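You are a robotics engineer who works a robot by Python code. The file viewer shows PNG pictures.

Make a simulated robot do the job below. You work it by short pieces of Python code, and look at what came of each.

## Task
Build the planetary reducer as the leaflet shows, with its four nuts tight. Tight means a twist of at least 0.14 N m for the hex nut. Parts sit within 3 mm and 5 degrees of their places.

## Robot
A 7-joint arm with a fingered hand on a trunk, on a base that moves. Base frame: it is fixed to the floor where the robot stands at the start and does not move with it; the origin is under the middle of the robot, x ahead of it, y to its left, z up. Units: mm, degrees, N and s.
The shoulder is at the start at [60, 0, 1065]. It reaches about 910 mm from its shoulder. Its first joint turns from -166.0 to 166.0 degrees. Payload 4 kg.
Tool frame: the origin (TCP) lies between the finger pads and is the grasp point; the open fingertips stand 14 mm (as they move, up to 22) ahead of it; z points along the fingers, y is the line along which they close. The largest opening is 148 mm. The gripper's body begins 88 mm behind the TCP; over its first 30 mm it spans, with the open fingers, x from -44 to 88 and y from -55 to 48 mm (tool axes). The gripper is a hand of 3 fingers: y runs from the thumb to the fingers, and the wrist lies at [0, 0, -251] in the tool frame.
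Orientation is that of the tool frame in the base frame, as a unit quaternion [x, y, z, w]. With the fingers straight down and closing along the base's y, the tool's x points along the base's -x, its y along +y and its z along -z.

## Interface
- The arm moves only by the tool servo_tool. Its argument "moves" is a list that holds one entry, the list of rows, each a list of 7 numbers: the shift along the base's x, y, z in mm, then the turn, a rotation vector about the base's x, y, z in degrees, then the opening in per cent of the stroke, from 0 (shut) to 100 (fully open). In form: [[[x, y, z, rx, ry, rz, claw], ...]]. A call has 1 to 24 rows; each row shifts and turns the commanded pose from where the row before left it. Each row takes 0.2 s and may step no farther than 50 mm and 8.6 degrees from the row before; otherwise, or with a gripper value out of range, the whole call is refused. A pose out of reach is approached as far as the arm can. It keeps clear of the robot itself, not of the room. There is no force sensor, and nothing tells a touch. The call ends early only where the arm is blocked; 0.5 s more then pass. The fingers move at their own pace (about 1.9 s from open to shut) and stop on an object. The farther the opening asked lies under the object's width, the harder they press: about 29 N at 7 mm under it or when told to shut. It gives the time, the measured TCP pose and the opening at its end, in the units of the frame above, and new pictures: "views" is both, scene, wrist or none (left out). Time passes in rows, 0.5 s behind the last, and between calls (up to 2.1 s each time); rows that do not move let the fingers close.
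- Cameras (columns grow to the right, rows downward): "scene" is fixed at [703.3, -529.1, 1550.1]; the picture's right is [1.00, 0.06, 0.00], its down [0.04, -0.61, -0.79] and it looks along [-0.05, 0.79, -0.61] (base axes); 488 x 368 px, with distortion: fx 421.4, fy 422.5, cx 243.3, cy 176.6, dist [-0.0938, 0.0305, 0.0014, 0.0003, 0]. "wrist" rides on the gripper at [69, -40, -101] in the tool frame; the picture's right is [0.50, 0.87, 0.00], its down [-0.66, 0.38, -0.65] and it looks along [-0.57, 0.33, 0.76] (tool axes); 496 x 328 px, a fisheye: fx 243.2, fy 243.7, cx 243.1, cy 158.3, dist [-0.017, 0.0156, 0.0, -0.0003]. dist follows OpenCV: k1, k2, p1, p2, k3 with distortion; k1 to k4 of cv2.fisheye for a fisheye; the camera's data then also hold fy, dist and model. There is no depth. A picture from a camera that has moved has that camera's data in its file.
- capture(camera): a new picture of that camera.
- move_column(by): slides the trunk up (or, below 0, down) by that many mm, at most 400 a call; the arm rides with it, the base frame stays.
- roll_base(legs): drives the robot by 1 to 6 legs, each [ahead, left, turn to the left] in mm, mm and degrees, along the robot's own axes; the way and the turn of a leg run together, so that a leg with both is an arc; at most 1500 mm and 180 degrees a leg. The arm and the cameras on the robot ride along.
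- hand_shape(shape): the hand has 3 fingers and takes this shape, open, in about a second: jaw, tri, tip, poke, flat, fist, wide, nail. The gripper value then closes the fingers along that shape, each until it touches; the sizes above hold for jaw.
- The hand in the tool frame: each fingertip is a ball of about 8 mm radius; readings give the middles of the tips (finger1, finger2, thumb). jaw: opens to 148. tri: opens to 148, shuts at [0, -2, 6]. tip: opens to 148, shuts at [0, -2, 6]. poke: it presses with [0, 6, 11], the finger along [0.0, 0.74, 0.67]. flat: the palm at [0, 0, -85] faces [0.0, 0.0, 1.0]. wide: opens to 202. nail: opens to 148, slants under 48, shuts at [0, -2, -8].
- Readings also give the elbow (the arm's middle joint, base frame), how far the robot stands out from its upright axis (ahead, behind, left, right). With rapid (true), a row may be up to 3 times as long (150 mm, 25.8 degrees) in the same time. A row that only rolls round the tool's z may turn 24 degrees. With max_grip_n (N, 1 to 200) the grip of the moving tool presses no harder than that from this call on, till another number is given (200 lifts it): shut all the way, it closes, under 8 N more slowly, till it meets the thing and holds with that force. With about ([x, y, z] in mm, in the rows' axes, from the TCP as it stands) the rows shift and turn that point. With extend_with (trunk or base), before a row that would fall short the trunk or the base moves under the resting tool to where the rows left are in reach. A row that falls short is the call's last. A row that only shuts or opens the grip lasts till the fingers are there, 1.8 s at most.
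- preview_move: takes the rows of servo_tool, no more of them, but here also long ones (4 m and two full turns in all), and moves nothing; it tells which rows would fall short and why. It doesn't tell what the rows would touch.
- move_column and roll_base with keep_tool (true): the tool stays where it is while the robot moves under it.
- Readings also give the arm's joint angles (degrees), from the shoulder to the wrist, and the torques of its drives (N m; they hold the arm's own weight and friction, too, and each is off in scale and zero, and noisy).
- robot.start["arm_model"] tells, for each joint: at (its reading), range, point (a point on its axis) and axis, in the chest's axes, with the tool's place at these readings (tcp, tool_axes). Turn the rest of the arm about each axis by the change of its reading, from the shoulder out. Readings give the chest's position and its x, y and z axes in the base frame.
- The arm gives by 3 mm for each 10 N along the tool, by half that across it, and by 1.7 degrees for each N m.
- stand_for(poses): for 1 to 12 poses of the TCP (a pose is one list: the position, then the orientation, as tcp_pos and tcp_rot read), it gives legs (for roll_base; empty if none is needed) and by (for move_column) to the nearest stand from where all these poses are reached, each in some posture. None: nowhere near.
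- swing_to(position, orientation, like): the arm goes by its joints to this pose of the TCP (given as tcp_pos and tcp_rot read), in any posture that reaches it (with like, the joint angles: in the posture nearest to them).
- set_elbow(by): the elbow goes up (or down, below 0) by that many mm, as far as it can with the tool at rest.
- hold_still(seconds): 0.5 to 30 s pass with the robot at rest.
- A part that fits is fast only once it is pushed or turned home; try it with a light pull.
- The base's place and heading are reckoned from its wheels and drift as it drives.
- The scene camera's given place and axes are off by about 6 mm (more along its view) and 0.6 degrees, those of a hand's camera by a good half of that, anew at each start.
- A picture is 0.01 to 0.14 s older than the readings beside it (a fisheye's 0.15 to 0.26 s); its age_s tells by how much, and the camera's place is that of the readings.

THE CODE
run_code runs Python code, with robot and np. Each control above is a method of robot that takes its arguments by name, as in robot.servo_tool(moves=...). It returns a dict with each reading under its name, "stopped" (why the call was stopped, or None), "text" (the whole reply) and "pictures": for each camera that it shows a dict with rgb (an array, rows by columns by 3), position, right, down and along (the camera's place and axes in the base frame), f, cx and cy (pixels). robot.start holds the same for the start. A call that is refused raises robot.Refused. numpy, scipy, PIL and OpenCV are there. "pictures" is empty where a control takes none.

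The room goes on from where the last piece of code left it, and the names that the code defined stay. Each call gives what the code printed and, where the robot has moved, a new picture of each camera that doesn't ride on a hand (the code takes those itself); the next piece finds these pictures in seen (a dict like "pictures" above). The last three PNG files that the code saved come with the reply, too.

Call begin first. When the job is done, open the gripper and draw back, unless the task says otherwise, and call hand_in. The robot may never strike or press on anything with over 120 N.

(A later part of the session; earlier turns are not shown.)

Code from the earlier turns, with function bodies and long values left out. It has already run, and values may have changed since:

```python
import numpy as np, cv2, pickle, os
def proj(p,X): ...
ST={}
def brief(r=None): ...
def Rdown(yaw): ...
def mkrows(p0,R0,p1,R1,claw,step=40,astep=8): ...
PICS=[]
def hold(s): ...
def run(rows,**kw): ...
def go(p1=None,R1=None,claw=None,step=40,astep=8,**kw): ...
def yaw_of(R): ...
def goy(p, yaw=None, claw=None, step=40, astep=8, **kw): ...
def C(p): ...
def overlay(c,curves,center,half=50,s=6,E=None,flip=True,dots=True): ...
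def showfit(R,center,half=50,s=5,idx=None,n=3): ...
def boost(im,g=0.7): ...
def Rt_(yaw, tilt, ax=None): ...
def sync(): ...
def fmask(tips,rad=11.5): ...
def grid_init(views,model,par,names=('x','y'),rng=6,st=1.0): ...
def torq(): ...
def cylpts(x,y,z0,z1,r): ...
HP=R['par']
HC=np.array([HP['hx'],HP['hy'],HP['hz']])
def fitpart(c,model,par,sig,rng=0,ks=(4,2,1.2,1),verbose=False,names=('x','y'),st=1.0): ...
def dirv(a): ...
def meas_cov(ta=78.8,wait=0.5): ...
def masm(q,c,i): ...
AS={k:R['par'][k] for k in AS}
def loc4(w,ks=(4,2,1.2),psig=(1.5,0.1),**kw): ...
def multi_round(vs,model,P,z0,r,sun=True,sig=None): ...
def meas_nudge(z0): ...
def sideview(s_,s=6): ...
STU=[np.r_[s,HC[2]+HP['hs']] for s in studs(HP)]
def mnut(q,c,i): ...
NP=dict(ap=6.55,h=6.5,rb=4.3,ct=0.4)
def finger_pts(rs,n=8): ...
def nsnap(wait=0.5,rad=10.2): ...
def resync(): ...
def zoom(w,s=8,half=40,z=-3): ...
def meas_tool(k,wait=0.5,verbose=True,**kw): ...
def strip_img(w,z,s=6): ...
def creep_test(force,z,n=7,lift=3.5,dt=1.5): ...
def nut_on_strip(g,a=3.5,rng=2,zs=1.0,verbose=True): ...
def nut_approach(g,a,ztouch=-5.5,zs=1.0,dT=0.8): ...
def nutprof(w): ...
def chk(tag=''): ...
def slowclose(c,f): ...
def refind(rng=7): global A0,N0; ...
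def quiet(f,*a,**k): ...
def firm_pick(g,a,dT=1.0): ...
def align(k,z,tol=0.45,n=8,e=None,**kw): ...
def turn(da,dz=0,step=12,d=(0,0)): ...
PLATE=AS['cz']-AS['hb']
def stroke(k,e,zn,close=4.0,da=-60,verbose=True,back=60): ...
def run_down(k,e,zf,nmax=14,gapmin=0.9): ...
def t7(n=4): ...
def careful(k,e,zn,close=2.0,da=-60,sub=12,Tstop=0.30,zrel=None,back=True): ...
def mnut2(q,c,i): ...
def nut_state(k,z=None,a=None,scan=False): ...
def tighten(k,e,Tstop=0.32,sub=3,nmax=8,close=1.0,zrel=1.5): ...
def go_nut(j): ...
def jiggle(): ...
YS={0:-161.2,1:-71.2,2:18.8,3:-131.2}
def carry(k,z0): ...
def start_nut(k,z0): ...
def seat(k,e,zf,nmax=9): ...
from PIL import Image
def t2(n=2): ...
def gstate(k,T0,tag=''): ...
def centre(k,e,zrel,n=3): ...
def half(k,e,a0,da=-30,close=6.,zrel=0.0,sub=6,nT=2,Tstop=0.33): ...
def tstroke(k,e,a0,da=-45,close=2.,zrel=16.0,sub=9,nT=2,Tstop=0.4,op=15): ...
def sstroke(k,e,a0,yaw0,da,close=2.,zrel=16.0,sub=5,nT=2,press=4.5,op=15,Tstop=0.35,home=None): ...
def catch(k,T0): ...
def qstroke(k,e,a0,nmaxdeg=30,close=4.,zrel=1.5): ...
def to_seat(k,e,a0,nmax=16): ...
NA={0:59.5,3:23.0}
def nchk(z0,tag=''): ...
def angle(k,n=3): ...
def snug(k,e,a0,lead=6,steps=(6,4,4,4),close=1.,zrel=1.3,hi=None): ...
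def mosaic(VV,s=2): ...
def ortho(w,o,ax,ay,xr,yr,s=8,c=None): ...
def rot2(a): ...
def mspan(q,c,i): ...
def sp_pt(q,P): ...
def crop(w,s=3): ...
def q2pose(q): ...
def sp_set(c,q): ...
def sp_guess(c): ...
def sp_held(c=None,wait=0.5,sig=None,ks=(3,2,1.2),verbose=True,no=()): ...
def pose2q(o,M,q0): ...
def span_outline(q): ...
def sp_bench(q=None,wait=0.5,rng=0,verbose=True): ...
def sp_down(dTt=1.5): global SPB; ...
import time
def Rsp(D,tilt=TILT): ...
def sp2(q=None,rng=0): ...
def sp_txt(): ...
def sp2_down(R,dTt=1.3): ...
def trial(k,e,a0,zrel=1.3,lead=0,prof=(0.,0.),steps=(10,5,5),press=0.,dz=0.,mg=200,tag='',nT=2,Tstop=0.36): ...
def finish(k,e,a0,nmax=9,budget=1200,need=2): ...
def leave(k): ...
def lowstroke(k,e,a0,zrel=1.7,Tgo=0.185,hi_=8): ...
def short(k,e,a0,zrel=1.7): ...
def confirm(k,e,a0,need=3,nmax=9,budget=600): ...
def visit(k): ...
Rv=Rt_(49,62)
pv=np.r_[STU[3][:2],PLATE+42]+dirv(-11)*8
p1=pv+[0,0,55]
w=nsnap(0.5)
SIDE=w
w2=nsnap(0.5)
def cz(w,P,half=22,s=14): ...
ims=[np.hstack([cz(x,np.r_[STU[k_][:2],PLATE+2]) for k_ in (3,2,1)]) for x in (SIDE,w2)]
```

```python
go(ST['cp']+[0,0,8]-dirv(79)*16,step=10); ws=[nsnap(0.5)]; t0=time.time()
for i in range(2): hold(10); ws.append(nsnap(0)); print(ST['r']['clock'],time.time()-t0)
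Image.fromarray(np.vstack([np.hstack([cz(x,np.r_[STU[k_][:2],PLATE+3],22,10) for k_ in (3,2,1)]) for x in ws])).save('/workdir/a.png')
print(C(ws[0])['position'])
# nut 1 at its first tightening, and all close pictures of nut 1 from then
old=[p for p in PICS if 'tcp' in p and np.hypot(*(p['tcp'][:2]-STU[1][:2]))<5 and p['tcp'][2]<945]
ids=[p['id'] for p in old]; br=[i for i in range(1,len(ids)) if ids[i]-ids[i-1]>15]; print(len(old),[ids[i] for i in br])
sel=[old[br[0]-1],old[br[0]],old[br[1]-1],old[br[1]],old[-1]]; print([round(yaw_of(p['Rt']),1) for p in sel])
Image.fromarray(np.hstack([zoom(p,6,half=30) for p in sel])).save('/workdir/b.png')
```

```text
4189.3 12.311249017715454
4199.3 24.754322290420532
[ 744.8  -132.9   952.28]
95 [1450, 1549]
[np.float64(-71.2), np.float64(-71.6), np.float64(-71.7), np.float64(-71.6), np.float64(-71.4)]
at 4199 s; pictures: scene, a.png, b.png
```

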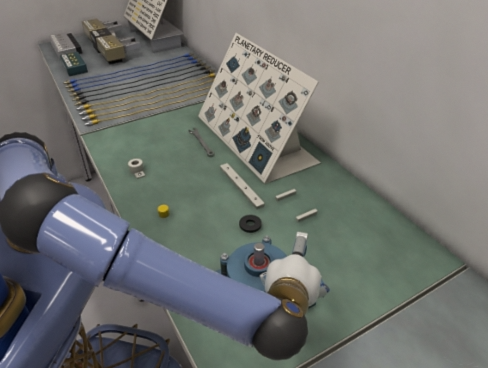

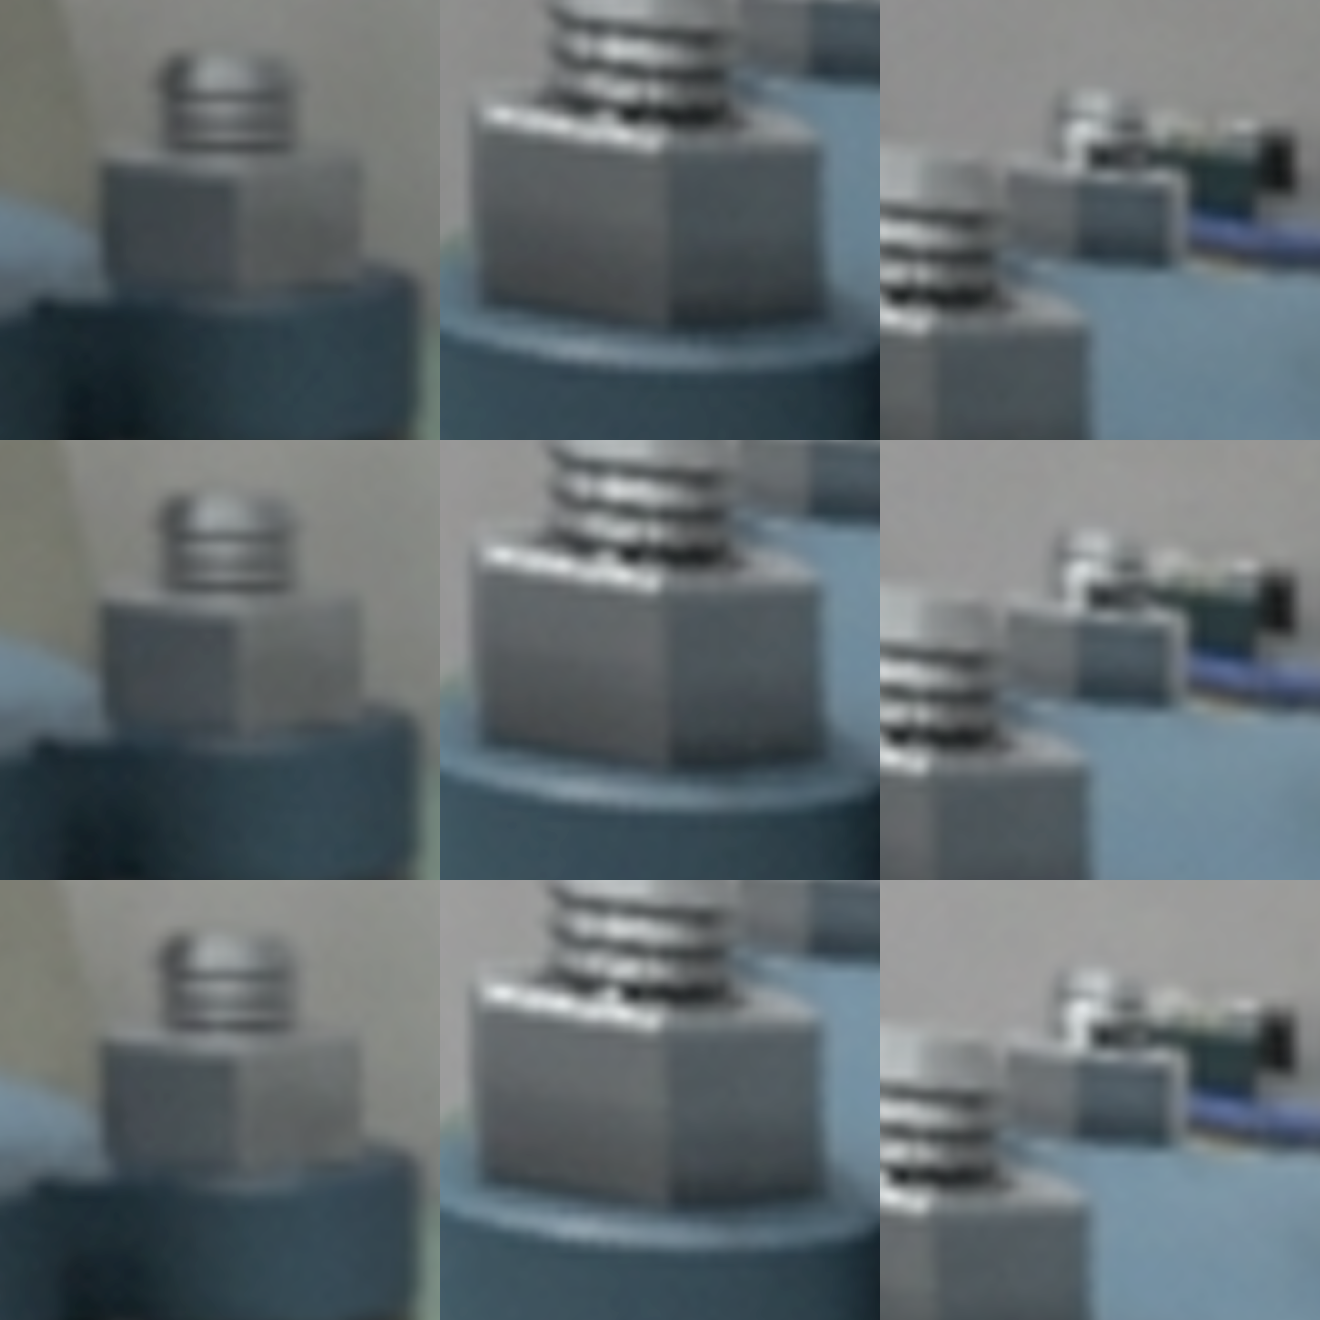

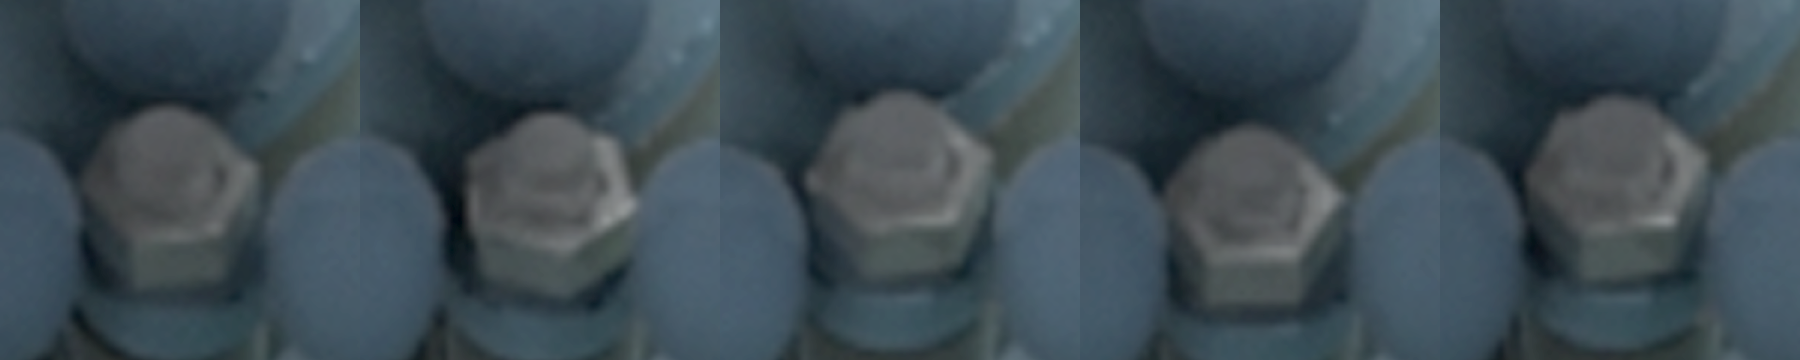

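```python
vis=[]; cur=None
for p in PICS:
    if 'tcp' not in p or p['rgb'].shape[1]!=496: continue
    kk=[j for j in range(4) if np.hypot(*(p['tcp'][:2]-STU[j][:2]))<6 and p['tcp'][2]<962]
    if not kk or abs((yaw_of(p['Rt'])-YS[kk[0]]+180)%360-180)>3: continue
    if cur is None or cur[0]!=kk[0] or p['id']-cur[1][-1]['id']>40: cur=(kk[0],[]); vis.append(cur)
    cur[1].append(p)
print([(k_,len(v),v[0]['id'],v[-1]['id']) for k_,v in vis])
rows=[]
for k_,v in vis[-6:]:
    idx=np.linspace(0,len(v)-1,8).round().astype(int); j=(k_+1)%4
    r=[cv2.resize(cz(v[i],np.r_[STU[j][:2],PLATE+4],14,8),(224,224)).copy() for i in idx]
    for im,i in zip(r,idx): cv2.putText(im,'at%d see%d #%d'%(k_,j,v[i]['id']),(3,14),0,0.5,(255,255,0),1)
    rows.append(np.hstack(r))
Image.fromarray(np.vstack(rows)).save('/workdir/a.png')
Image.fromarray(mosaic([vis[-1][1][-1]],3)[:,:1488]).save('/workdir/b.png')
```

```text
[(1, 43, 780, 827), (3, 123, 842, 1002), (0, 83, 1022, 1134), (2, 72, 1152, 1259), (2, 48, 1354, 1444), (1, 10, 1448, 1472), (0, 10, 1473, 1502), (3, 32, 1503, 1546), (1, 9, 1547, 1558)]
at 4199 s; pictures: a.png, b.png
```

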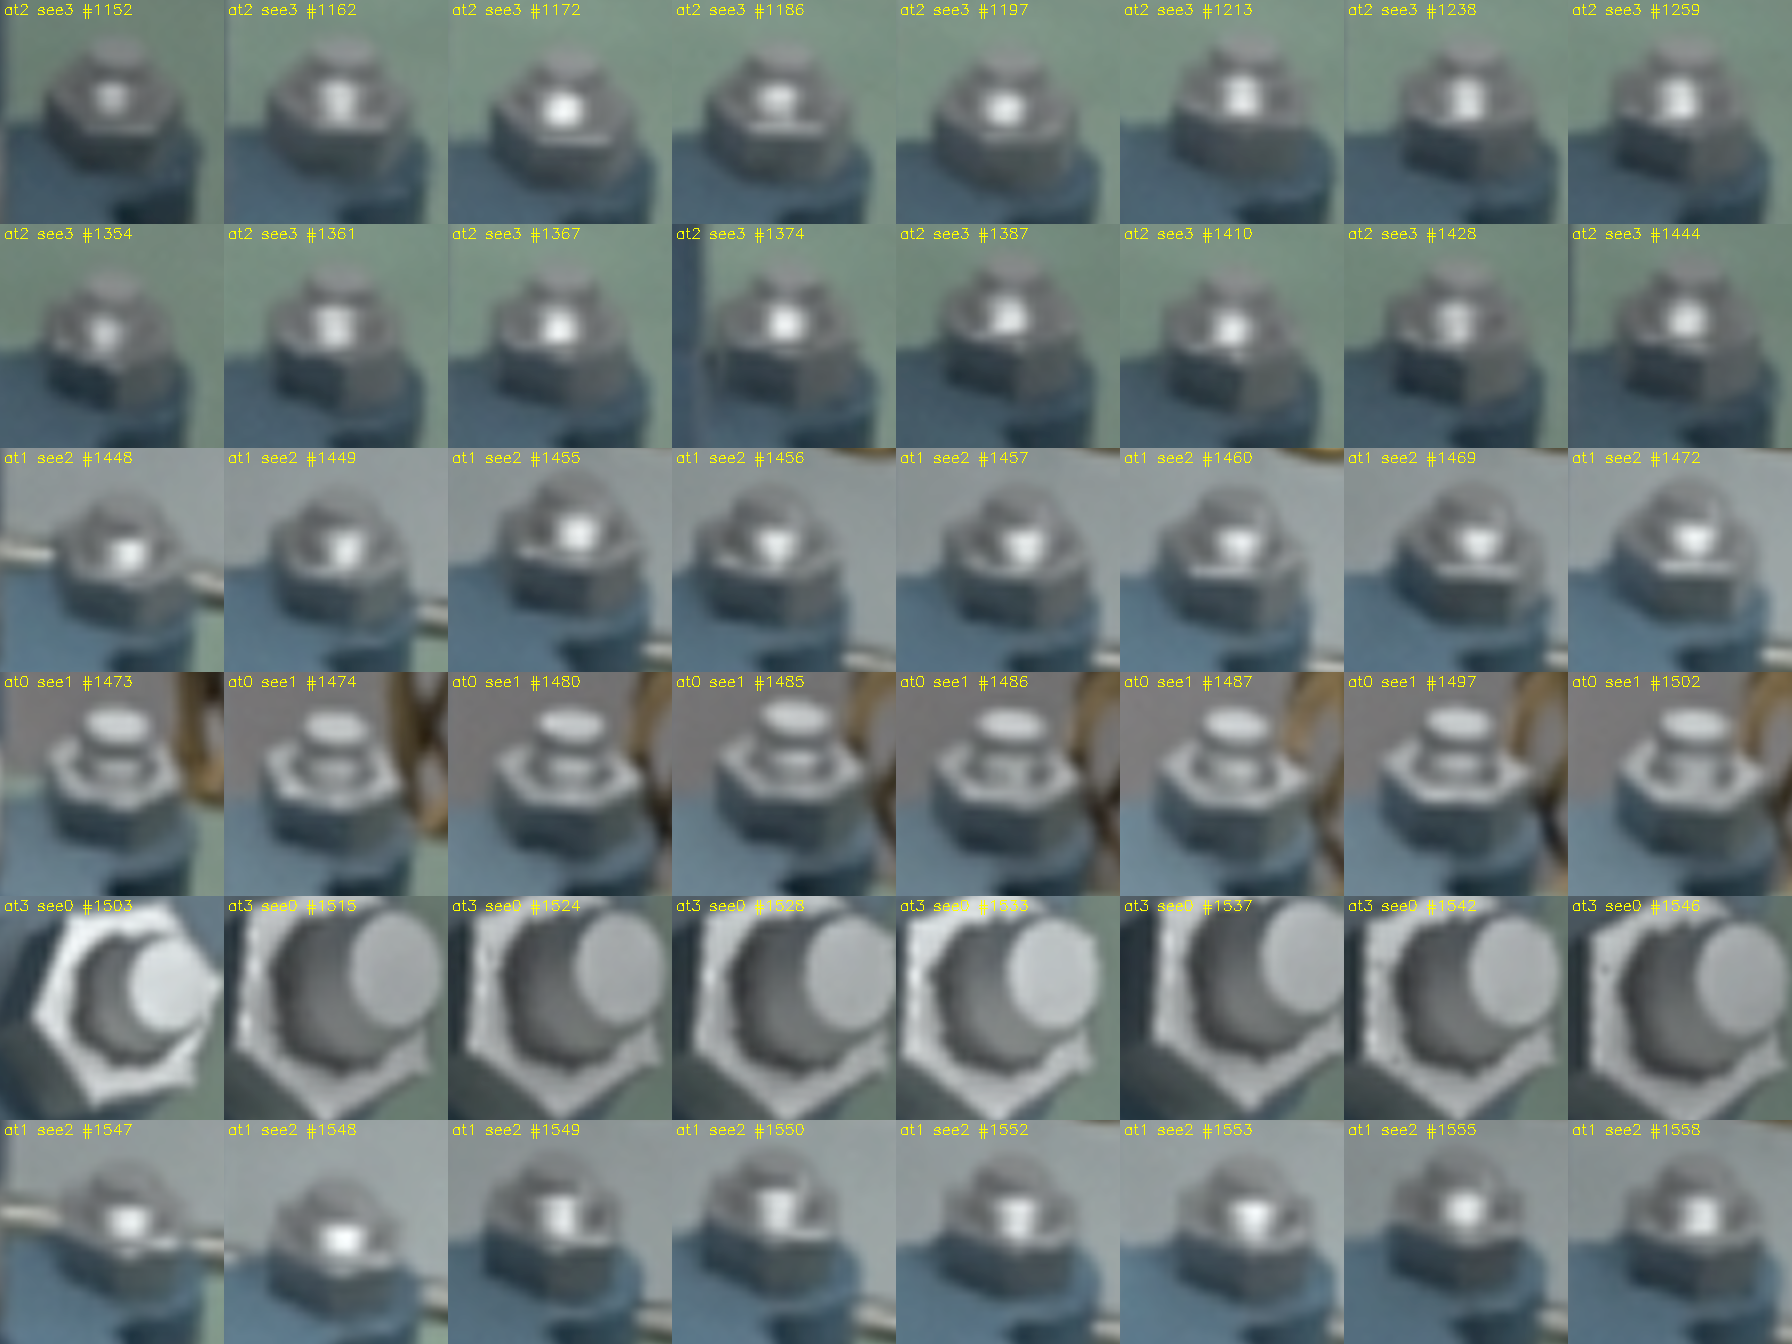

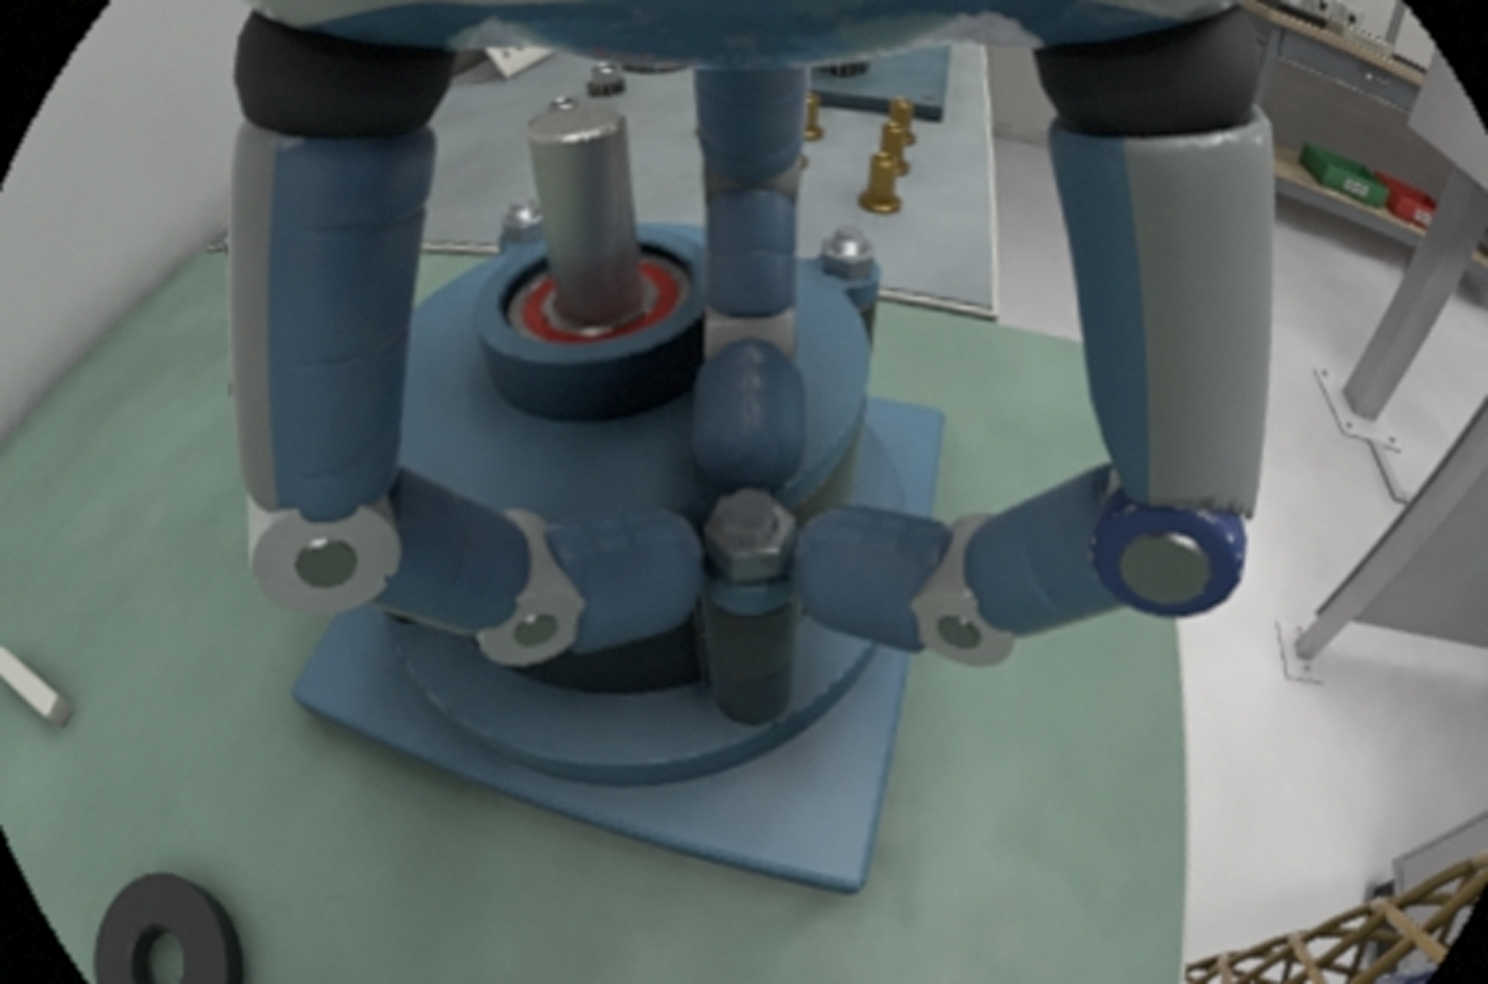

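```python
def unwrap(w,r,a0,a1,z0,z1,s=14):
    c=C(w); an=np.linspace(a0,a1,int(np.radians(a1-a0)*r*s)); zs=np.linspace(z1,z0,int((z1-z0)*s)); A,Z=np.meshgrid(np.radians(an),zs)
    P=np.c_[HC[0]+r*np.cos(A).ravel(),HC[1]+r*np.sin(A).ravel(),HC[2]+Z.ravel()]; uv=proj(c,P).astype(np.float32).reshape(A.shape+(2,))
    return boost(cv2.remap(w['rgb'],uv[...,0],uv[...,1],cv2.INTER_CUBIC),0.6)
Image.fromarray(np.vstack([unwrap(x,61,245,370,36,62,13) for x in (SIDE,w2,ws[0],ws[2])])).save('/workdir/a.png')
Image.fromarray(boost(cv2.resize(np.ascontiguousarray(ws[2]['rgb'][::-1,::-1][200:328,0:280]),None,fx=7,fy=7,interpolation=cv2.INTER_CUBIC),0.6)).save('/workdir/b.png')
print({a:round(float(b),2) for a,b in AS.items() if np.isscalar(b)})
```

```text
{'cx': 693.18, 'cy': 5.86, 'cz': 950.56, 'ca': 78.67, 'sx': 693.28, 'sy': 5.19, 'sz': 989.47, 'bo': 27.44, 'bi': 21.74, 'hb': 15.4, 'Rr': 60.49, 'rl': 9.14, 'rh': 4.61, 'srt': 9.22, 'hs': 67.73, 'rt': 2.99, 'rs': 2.95, 'Rq': 119.92, 'dq': 17.33, 'qa': 78.82}
at 4199 s; pictures: a.png, b.png
```

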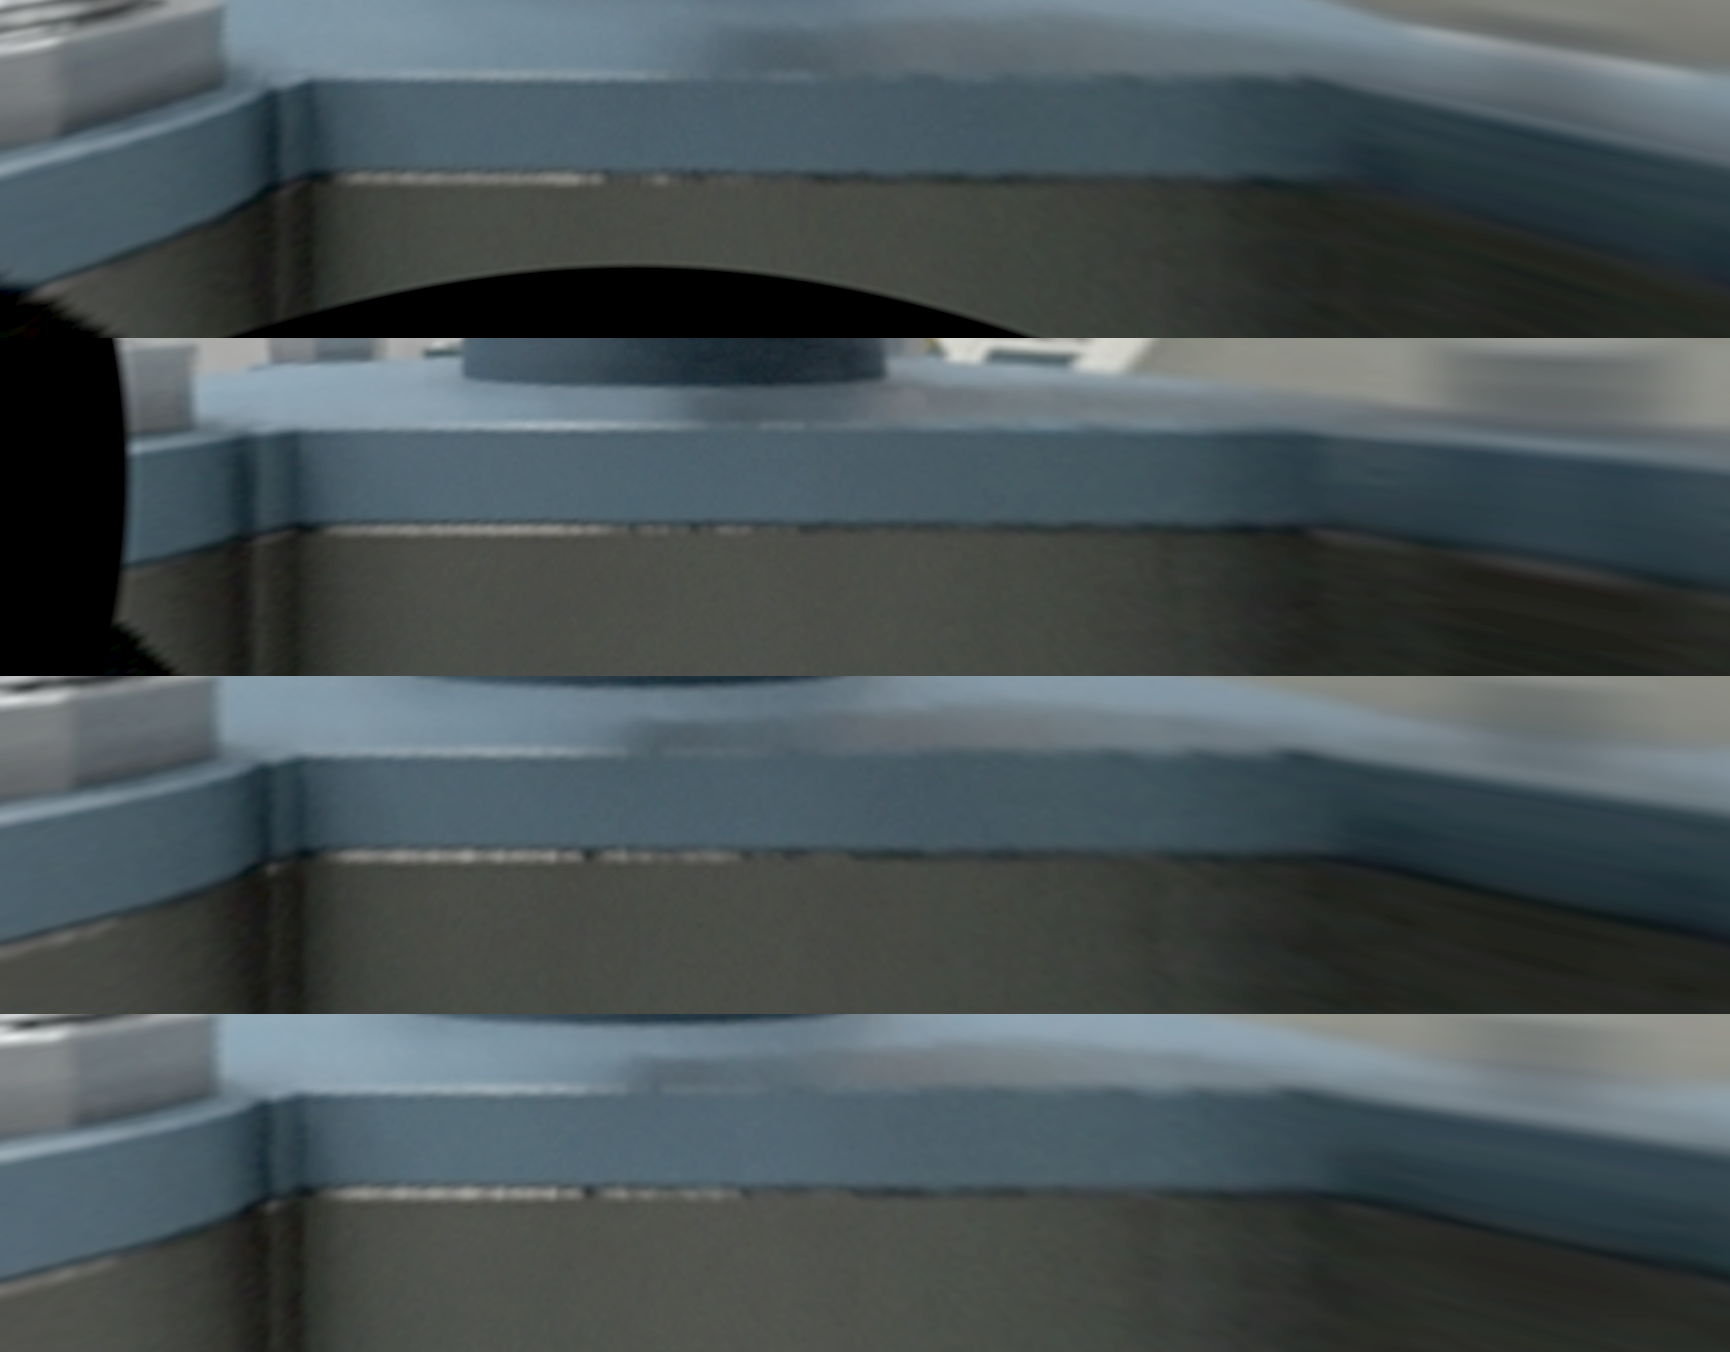

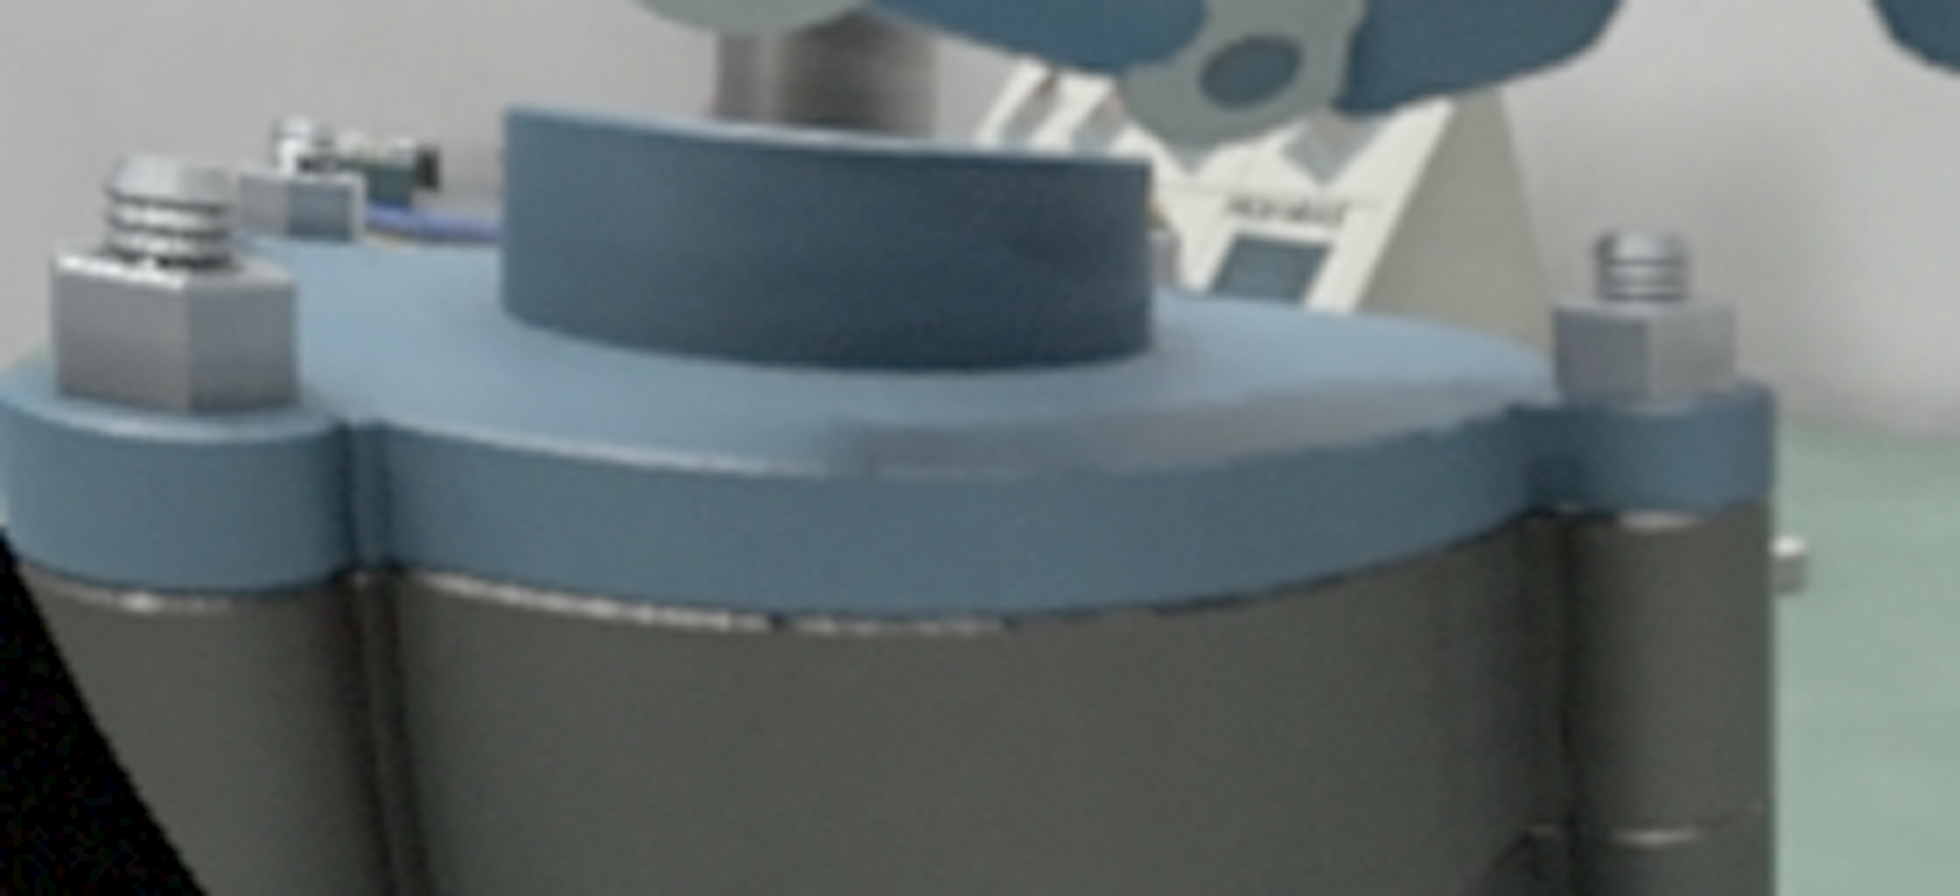

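```python
STOP={0:59.5,1:27.,2:54.5,3:19.3}
go(ST['cp']+[0,0,60],step=30); go(np.r_[STU[3][:2]-[30,0],1035],Rdown(49),step=30,astep=8); ST['yaw']=49; sync()
def all_angles(w,ks=range(4),show=None):
    c=loc4(w); cp=np.array(c['position']); out={}; ims=[]
    for j in ks:
        q=dict(c); cyl=[(HC[0],HC[1],9.8,PLATE,989.5),(HC[0],HC[1],27.6,PLATE,950.6)] if (STU[j]-HC)[:2]@(cp-HC)[:2]<0 else []
        m=fmask(w['tips'],9.8).astype(np.uint8)
        for x,y,r,z0,z1 in cyl: cv2.fillConvexPoly(m,cv2.convexHull(proj(c,cylpts(x,y,z0,z1,r)).round().astype(np.int32)),1)
        q['mask']=m>0; s=STU[j]
        try:
            par=grid_init([q],mnut2,dict(NP,x=s[0],y=s[1],z=PLATE+6.4,a=30),names=('a',),rng=(30,),st=(2,))
            R=fitpart(q,mnut2,par,dict(x=0.3,y=0.3,z=0.3,a=8),ks=(1.5,1.2,1)); out[j]=(round((R['par']['a']-STOP[j]+10)%60-10,1),R['q'])
            ims.append(cv2.resize(boost(showfit(R,R['X'],18,10,n=1)),(360,360)))
        except Exception as ex: out[j]=None; ims.append(np.zeros((360,360,3),np.uint8))
    return out,np.hstack(ims)
def overview(yaw=None):
    yaw=ST['yaw'] if yaw is None else yaw
    goy(np.r_[(HC+dirv(yaw+30)*50)[:2],1016],yaw,step=45,astep=8.5); w=nsnap(0.5); o,im=all_angles(w); print('off the stop:',o,ST['r']['joint angles']); return w,im
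w,im=overview(-116.2)
Image.fromarray(im).save('/workdir/a.png'); Image.fromarray(mosaic([w],3)[:,:1488]).save('/workdir/b.png')
```

```text
numpy/_core/fromnumeric.py:3860: RuntimeWarning: Mean of empty slice.
  return _methods._mean(a, axis=axis, dtype=dtype,
numpy/_core/_methods.py:144: RuntimeWarning: invalid value encountered in scalar divide
  ret = ret.dtype.type(ret / rcount)
off the stop: {0: (np.float64(0.5), (0, nan)), 1: (np.float64(1.4), (57, 0.23)), 2: (np.float64(35.7), (71, 0.37)), 3: (np.float64(36.3), (66, 0.14))} [93.0, 26.2, -4.9, 93.8, 2.6, 60.1, 10.2]
at 4207 s; pictures: scene, a.png, b.png
```

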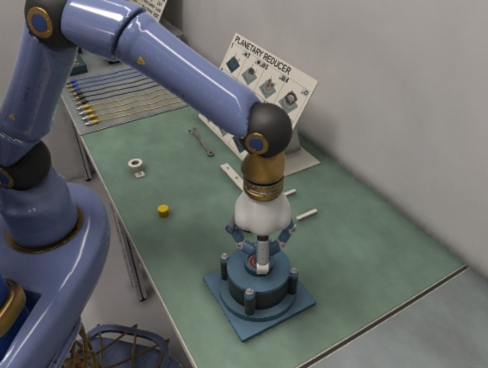

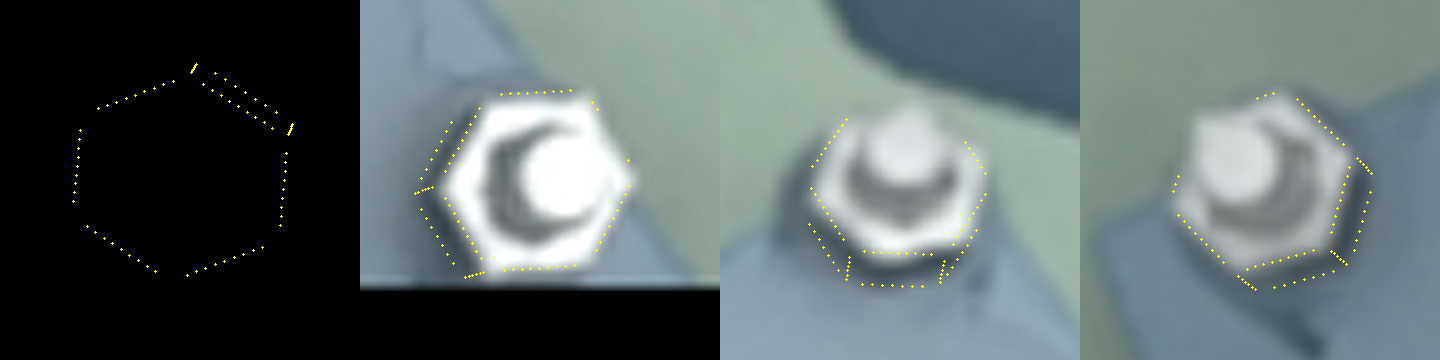

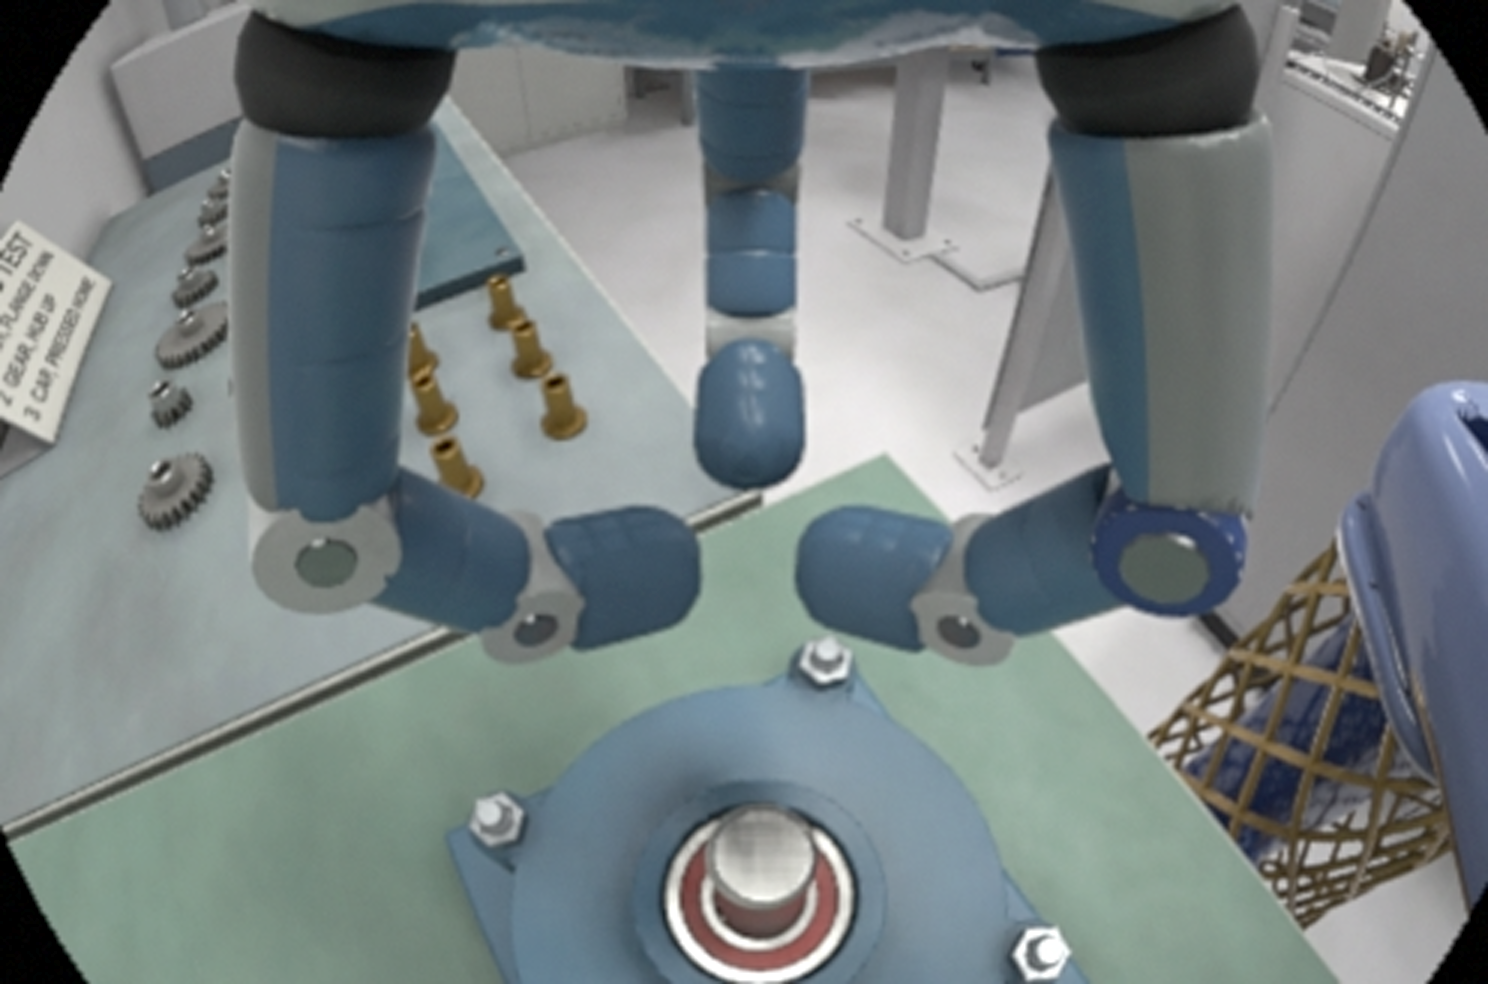

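```python
def overview(yaw=None):
    yaw=ST['yaw'] if yaw is None else yaw; b=HP['ha']+45-30; yaw=b+90*np.round((yaw-b)/90)
    if yaw>40: yaw-=90
    goy(np.r_[(HC-dirv(yaw+30)*22)[:2],1012],yaw,step=45,astep=8.5); w=nsnap(0.3 if False else 0); o,im=all_angles(w); print(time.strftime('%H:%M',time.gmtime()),'off the stop:',{j:(float(v[0]),v[1]) if v else None for j,v in o.items()}); return w,im
def drive(k,e,a0,zrel=1.9):
    # one aligned stroke toward the known stop angle, with a short overshoot
    dfc=(a0-STOP[k]+6)%60-6; hi=YS[k]+10; y=hi-((hi-(a0-30))%60)
    if y<YS[k]-46: y=min(y+60,YS[k]+13)
    def corr(e): return np.r_[-0.6*e[:2],0.7*(PLATE+zrel-STU[k][2]-e[2])]
    for j in range(2):
        if abs(y-ST['yaw'])>10 or np.hypot(*e[:2])>0.9 or abs(corr(e)[2])>0.9:
            d=corr(e); turn(y-ST['yaw']+1e-3,d[2],22,d=d[:2]); e=meas_tool(k,wait=0,verbose=False,skip=(k,))
    d=corr(e); z0=e[2]+STU[k][2]-PLATE; out=[]; rr=[]; room=y-(YS[k]-68); tot=min(max(dfc,0)+10,room)
    steps=([tot-12,12] if tot>24 else [tot])+([5] if room-tot>3 else [])
    pre=[[0,0,0,0,0,y-ST['yaw'],13.],[d[0],d[1],d[2],0,0,0,13.],[0,0,0,0,0,0,13.]]+[[0,0,0,0,0,0,0.]]*2; ST['yaw']=y
    for i,s in enumerate(steps):
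        n=int(np.ceil(s/12)); run((pre if i==0 else [])+[[0,0,0,0,0,-s/n,0.]]*n,max_grip_n=200); ST['yaw']-=s; ST['claw']=0.
        out.append(torq()[6]); t=np.array(ST['r']['fingertips']); rr.append(np.hypot(t[:,0],t[:,1]).mean())
        if out[-1]>0.24 or rr[-1]<10.0: break
    done=y-ST['yaw']; b=YS[k]-ST['yaw']; n=int(np.ceil(abs(b)/22+1e-3))
    run([[0,0,0,0,0,0,13.],[0,0,0.4,0,0,0,13.]]+[[0,0,0,0,0,b/n,13.]]*n); ST['claw']=13.; ST['yaw']=YS[k]
    e,z,a,R=nut_state(k,PLATE+6.5,scan=True); off=(a-STOP[k]+10)%60-10; NA[k]=a
    print('%s t%.0f y%.0f z%.1f'%(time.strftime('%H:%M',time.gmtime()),ST['r']['clock'],y-YS[k],z0),'hand %.0f off %.0f -> %.1f T7'%(-done,dfc,off),np.round(out,2),'r',np.round(rr,1),R['q'])
    return e,a,off,max(out),R
def to_stop(k,nmax=5,budget=480):
    t0=time.time(); e,a0=visit(k)
    for i in range(nmax):
        e,a0,off,T,R=drive(k,e,a0)
        if (abs(off)<4.5 and T>0.2) or time.time()-t0>budget: break
    leave(k)
to_stop(3); w,im=overview()
Image.fromarray(im).save('/workdir/a.png'); Image.fromarray(mosaic([w],2)[:,:992]).save('/workdir/b.png')
```

```text
nut 3 was 19.3 now 0.6 gap -0.08 (45, 0.1) [ -2.3   -0.85 -10.13]
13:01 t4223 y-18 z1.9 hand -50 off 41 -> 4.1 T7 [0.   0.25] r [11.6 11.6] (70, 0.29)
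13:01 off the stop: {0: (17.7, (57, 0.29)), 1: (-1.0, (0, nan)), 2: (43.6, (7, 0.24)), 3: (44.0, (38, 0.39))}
at 4226 s; pictures: scene, a.png, b.png
```

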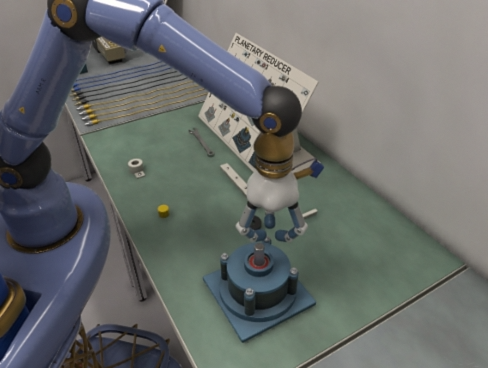

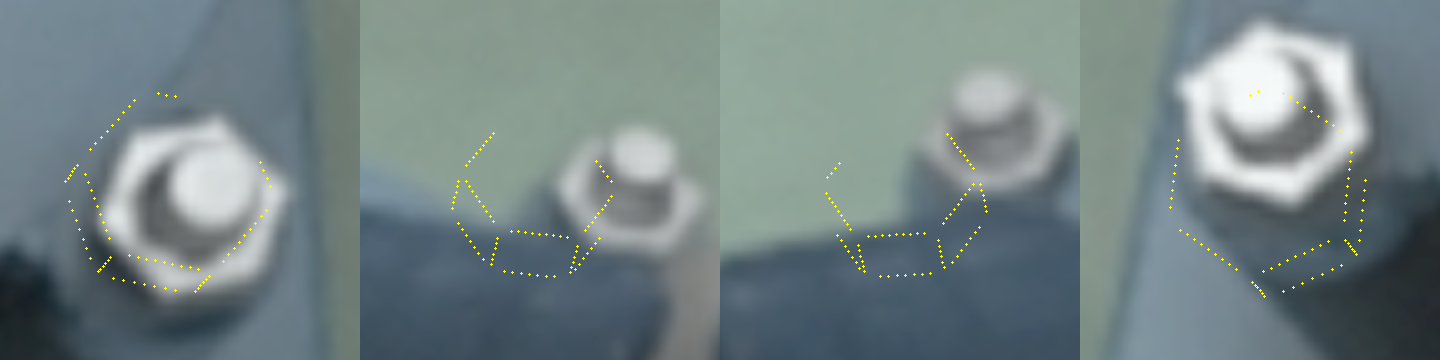

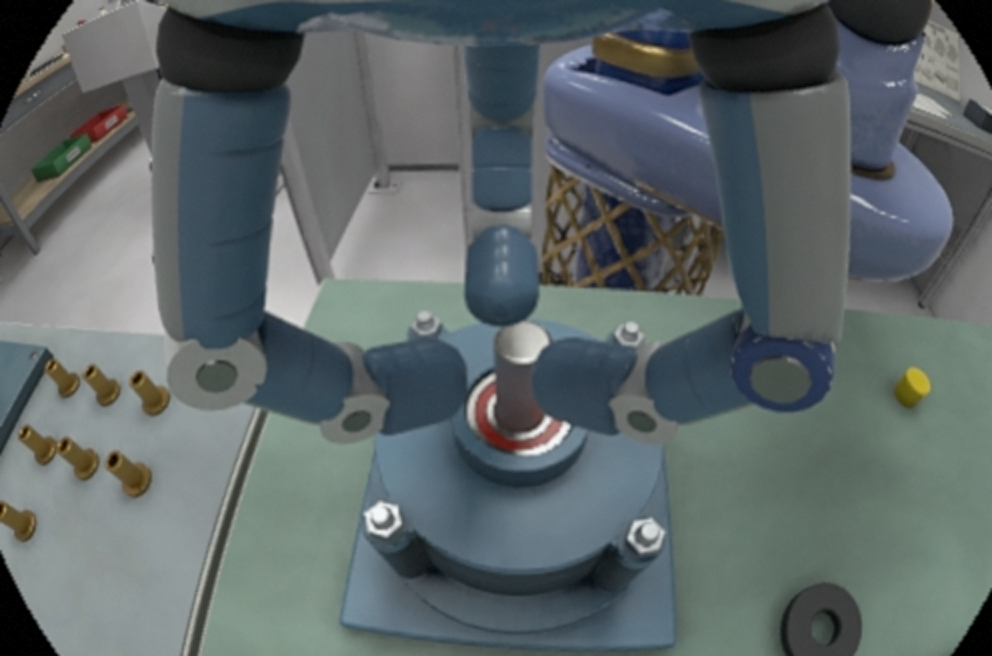

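```python
def overview(yaw=None):
    yaw=ST['yaw'] if yaw is None else yaw; b=HP['ha']+45-30; yaw=b+90*np.round((yaw-b)/90)
    if yaw>40: yaw-=90
    goy(np.r_[(HC-dirv(yaw+30)*34)[:2],1012],yaw,step=45,astep=8.5); w=nsnap(0.8); o,im=all_angles(w); print(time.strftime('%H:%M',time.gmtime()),'off the stop:',{j:(float(v[0]),v[1]) if v else None for j,v in o.items()}); return w,im
w,im=overview()
Image.fromarray(im).save('/workdir/a.png')
```

```text
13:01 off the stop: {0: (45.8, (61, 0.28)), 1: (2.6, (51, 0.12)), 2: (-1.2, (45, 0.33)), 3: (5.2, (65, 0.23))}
at 4228 s; pictures: scene, a.png
```

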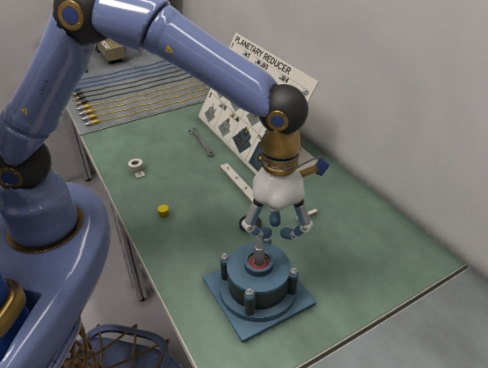

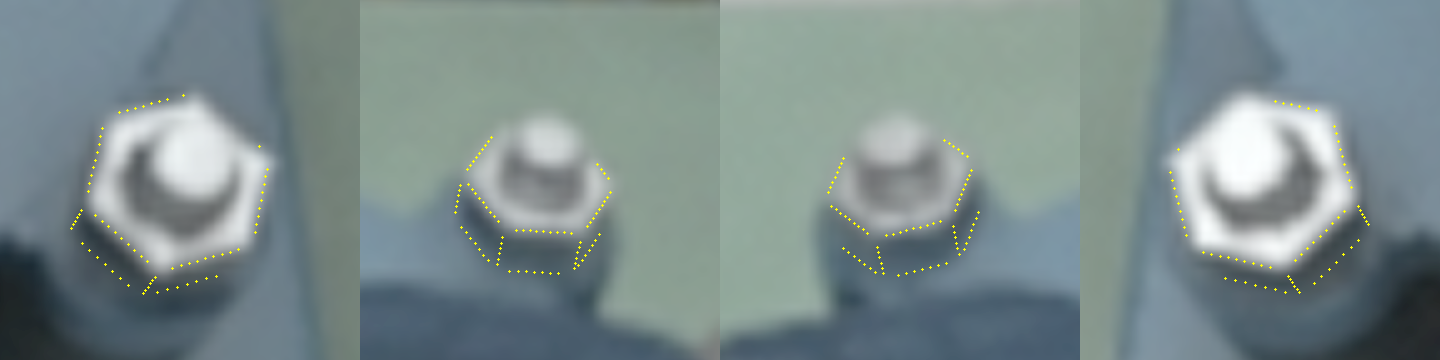

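```python
to_stop(0); to_stop(2); w,im=overview()
Image.fromarray(im).save('/workdir/a.png')
```

```text
nut 0 was 13.7 now 44.0 gap -0.08 (68, 0.27) [ 0.21 -0.29 -7.5 ]
13:03 t4240 y-5 z1.7 hand -54 off 44 -> 3.1 T7 [0.24 0.05] r [11.7  8.8] (58, 0.22)
nut 2 was 54.5 now 49.6 gap -0.46 (63, 0.16) [ 0.2  -1.16 -8.88]
13:04 t4257 y1 z2.3 hand -15 off -5 -> 43.2 T7 [0.02 0.3 ] r [11.2 11.2] (62, 0.23)
13:05 t4264 y-11 z2.0 hand -41 off 43 -> 26.8 T7 [0.02] r [9.1] (52, 0.11)
13:05 t4270 y-28 z1.8 hand -25 off 27 -> 24.7 T7 [0.04] r [9.1] (65, 0.13)
13:06 t4278 y-30 z2.6 hand -40 off 25 -> 24.7 T7 [ 0.06  0.04 -0.04] r [11.1 10.  10.4] (56, 0.18)
13:08 t4286 y-30 z2.1 hand -40 off 25 -> 16.8 T7 [0.21 0.14 0.12] r [10.7 11.3 11.3] (55, 0.19)
13:08 off the stop: {0: (-0.3, (30, 0.09)), 1: (-0.4, (67, 0.23)), 2: (16.8, (69, 0.17)), 3: (10.6, (37, 0.26))}
at 4289 s; pictures: scene, a.png
```

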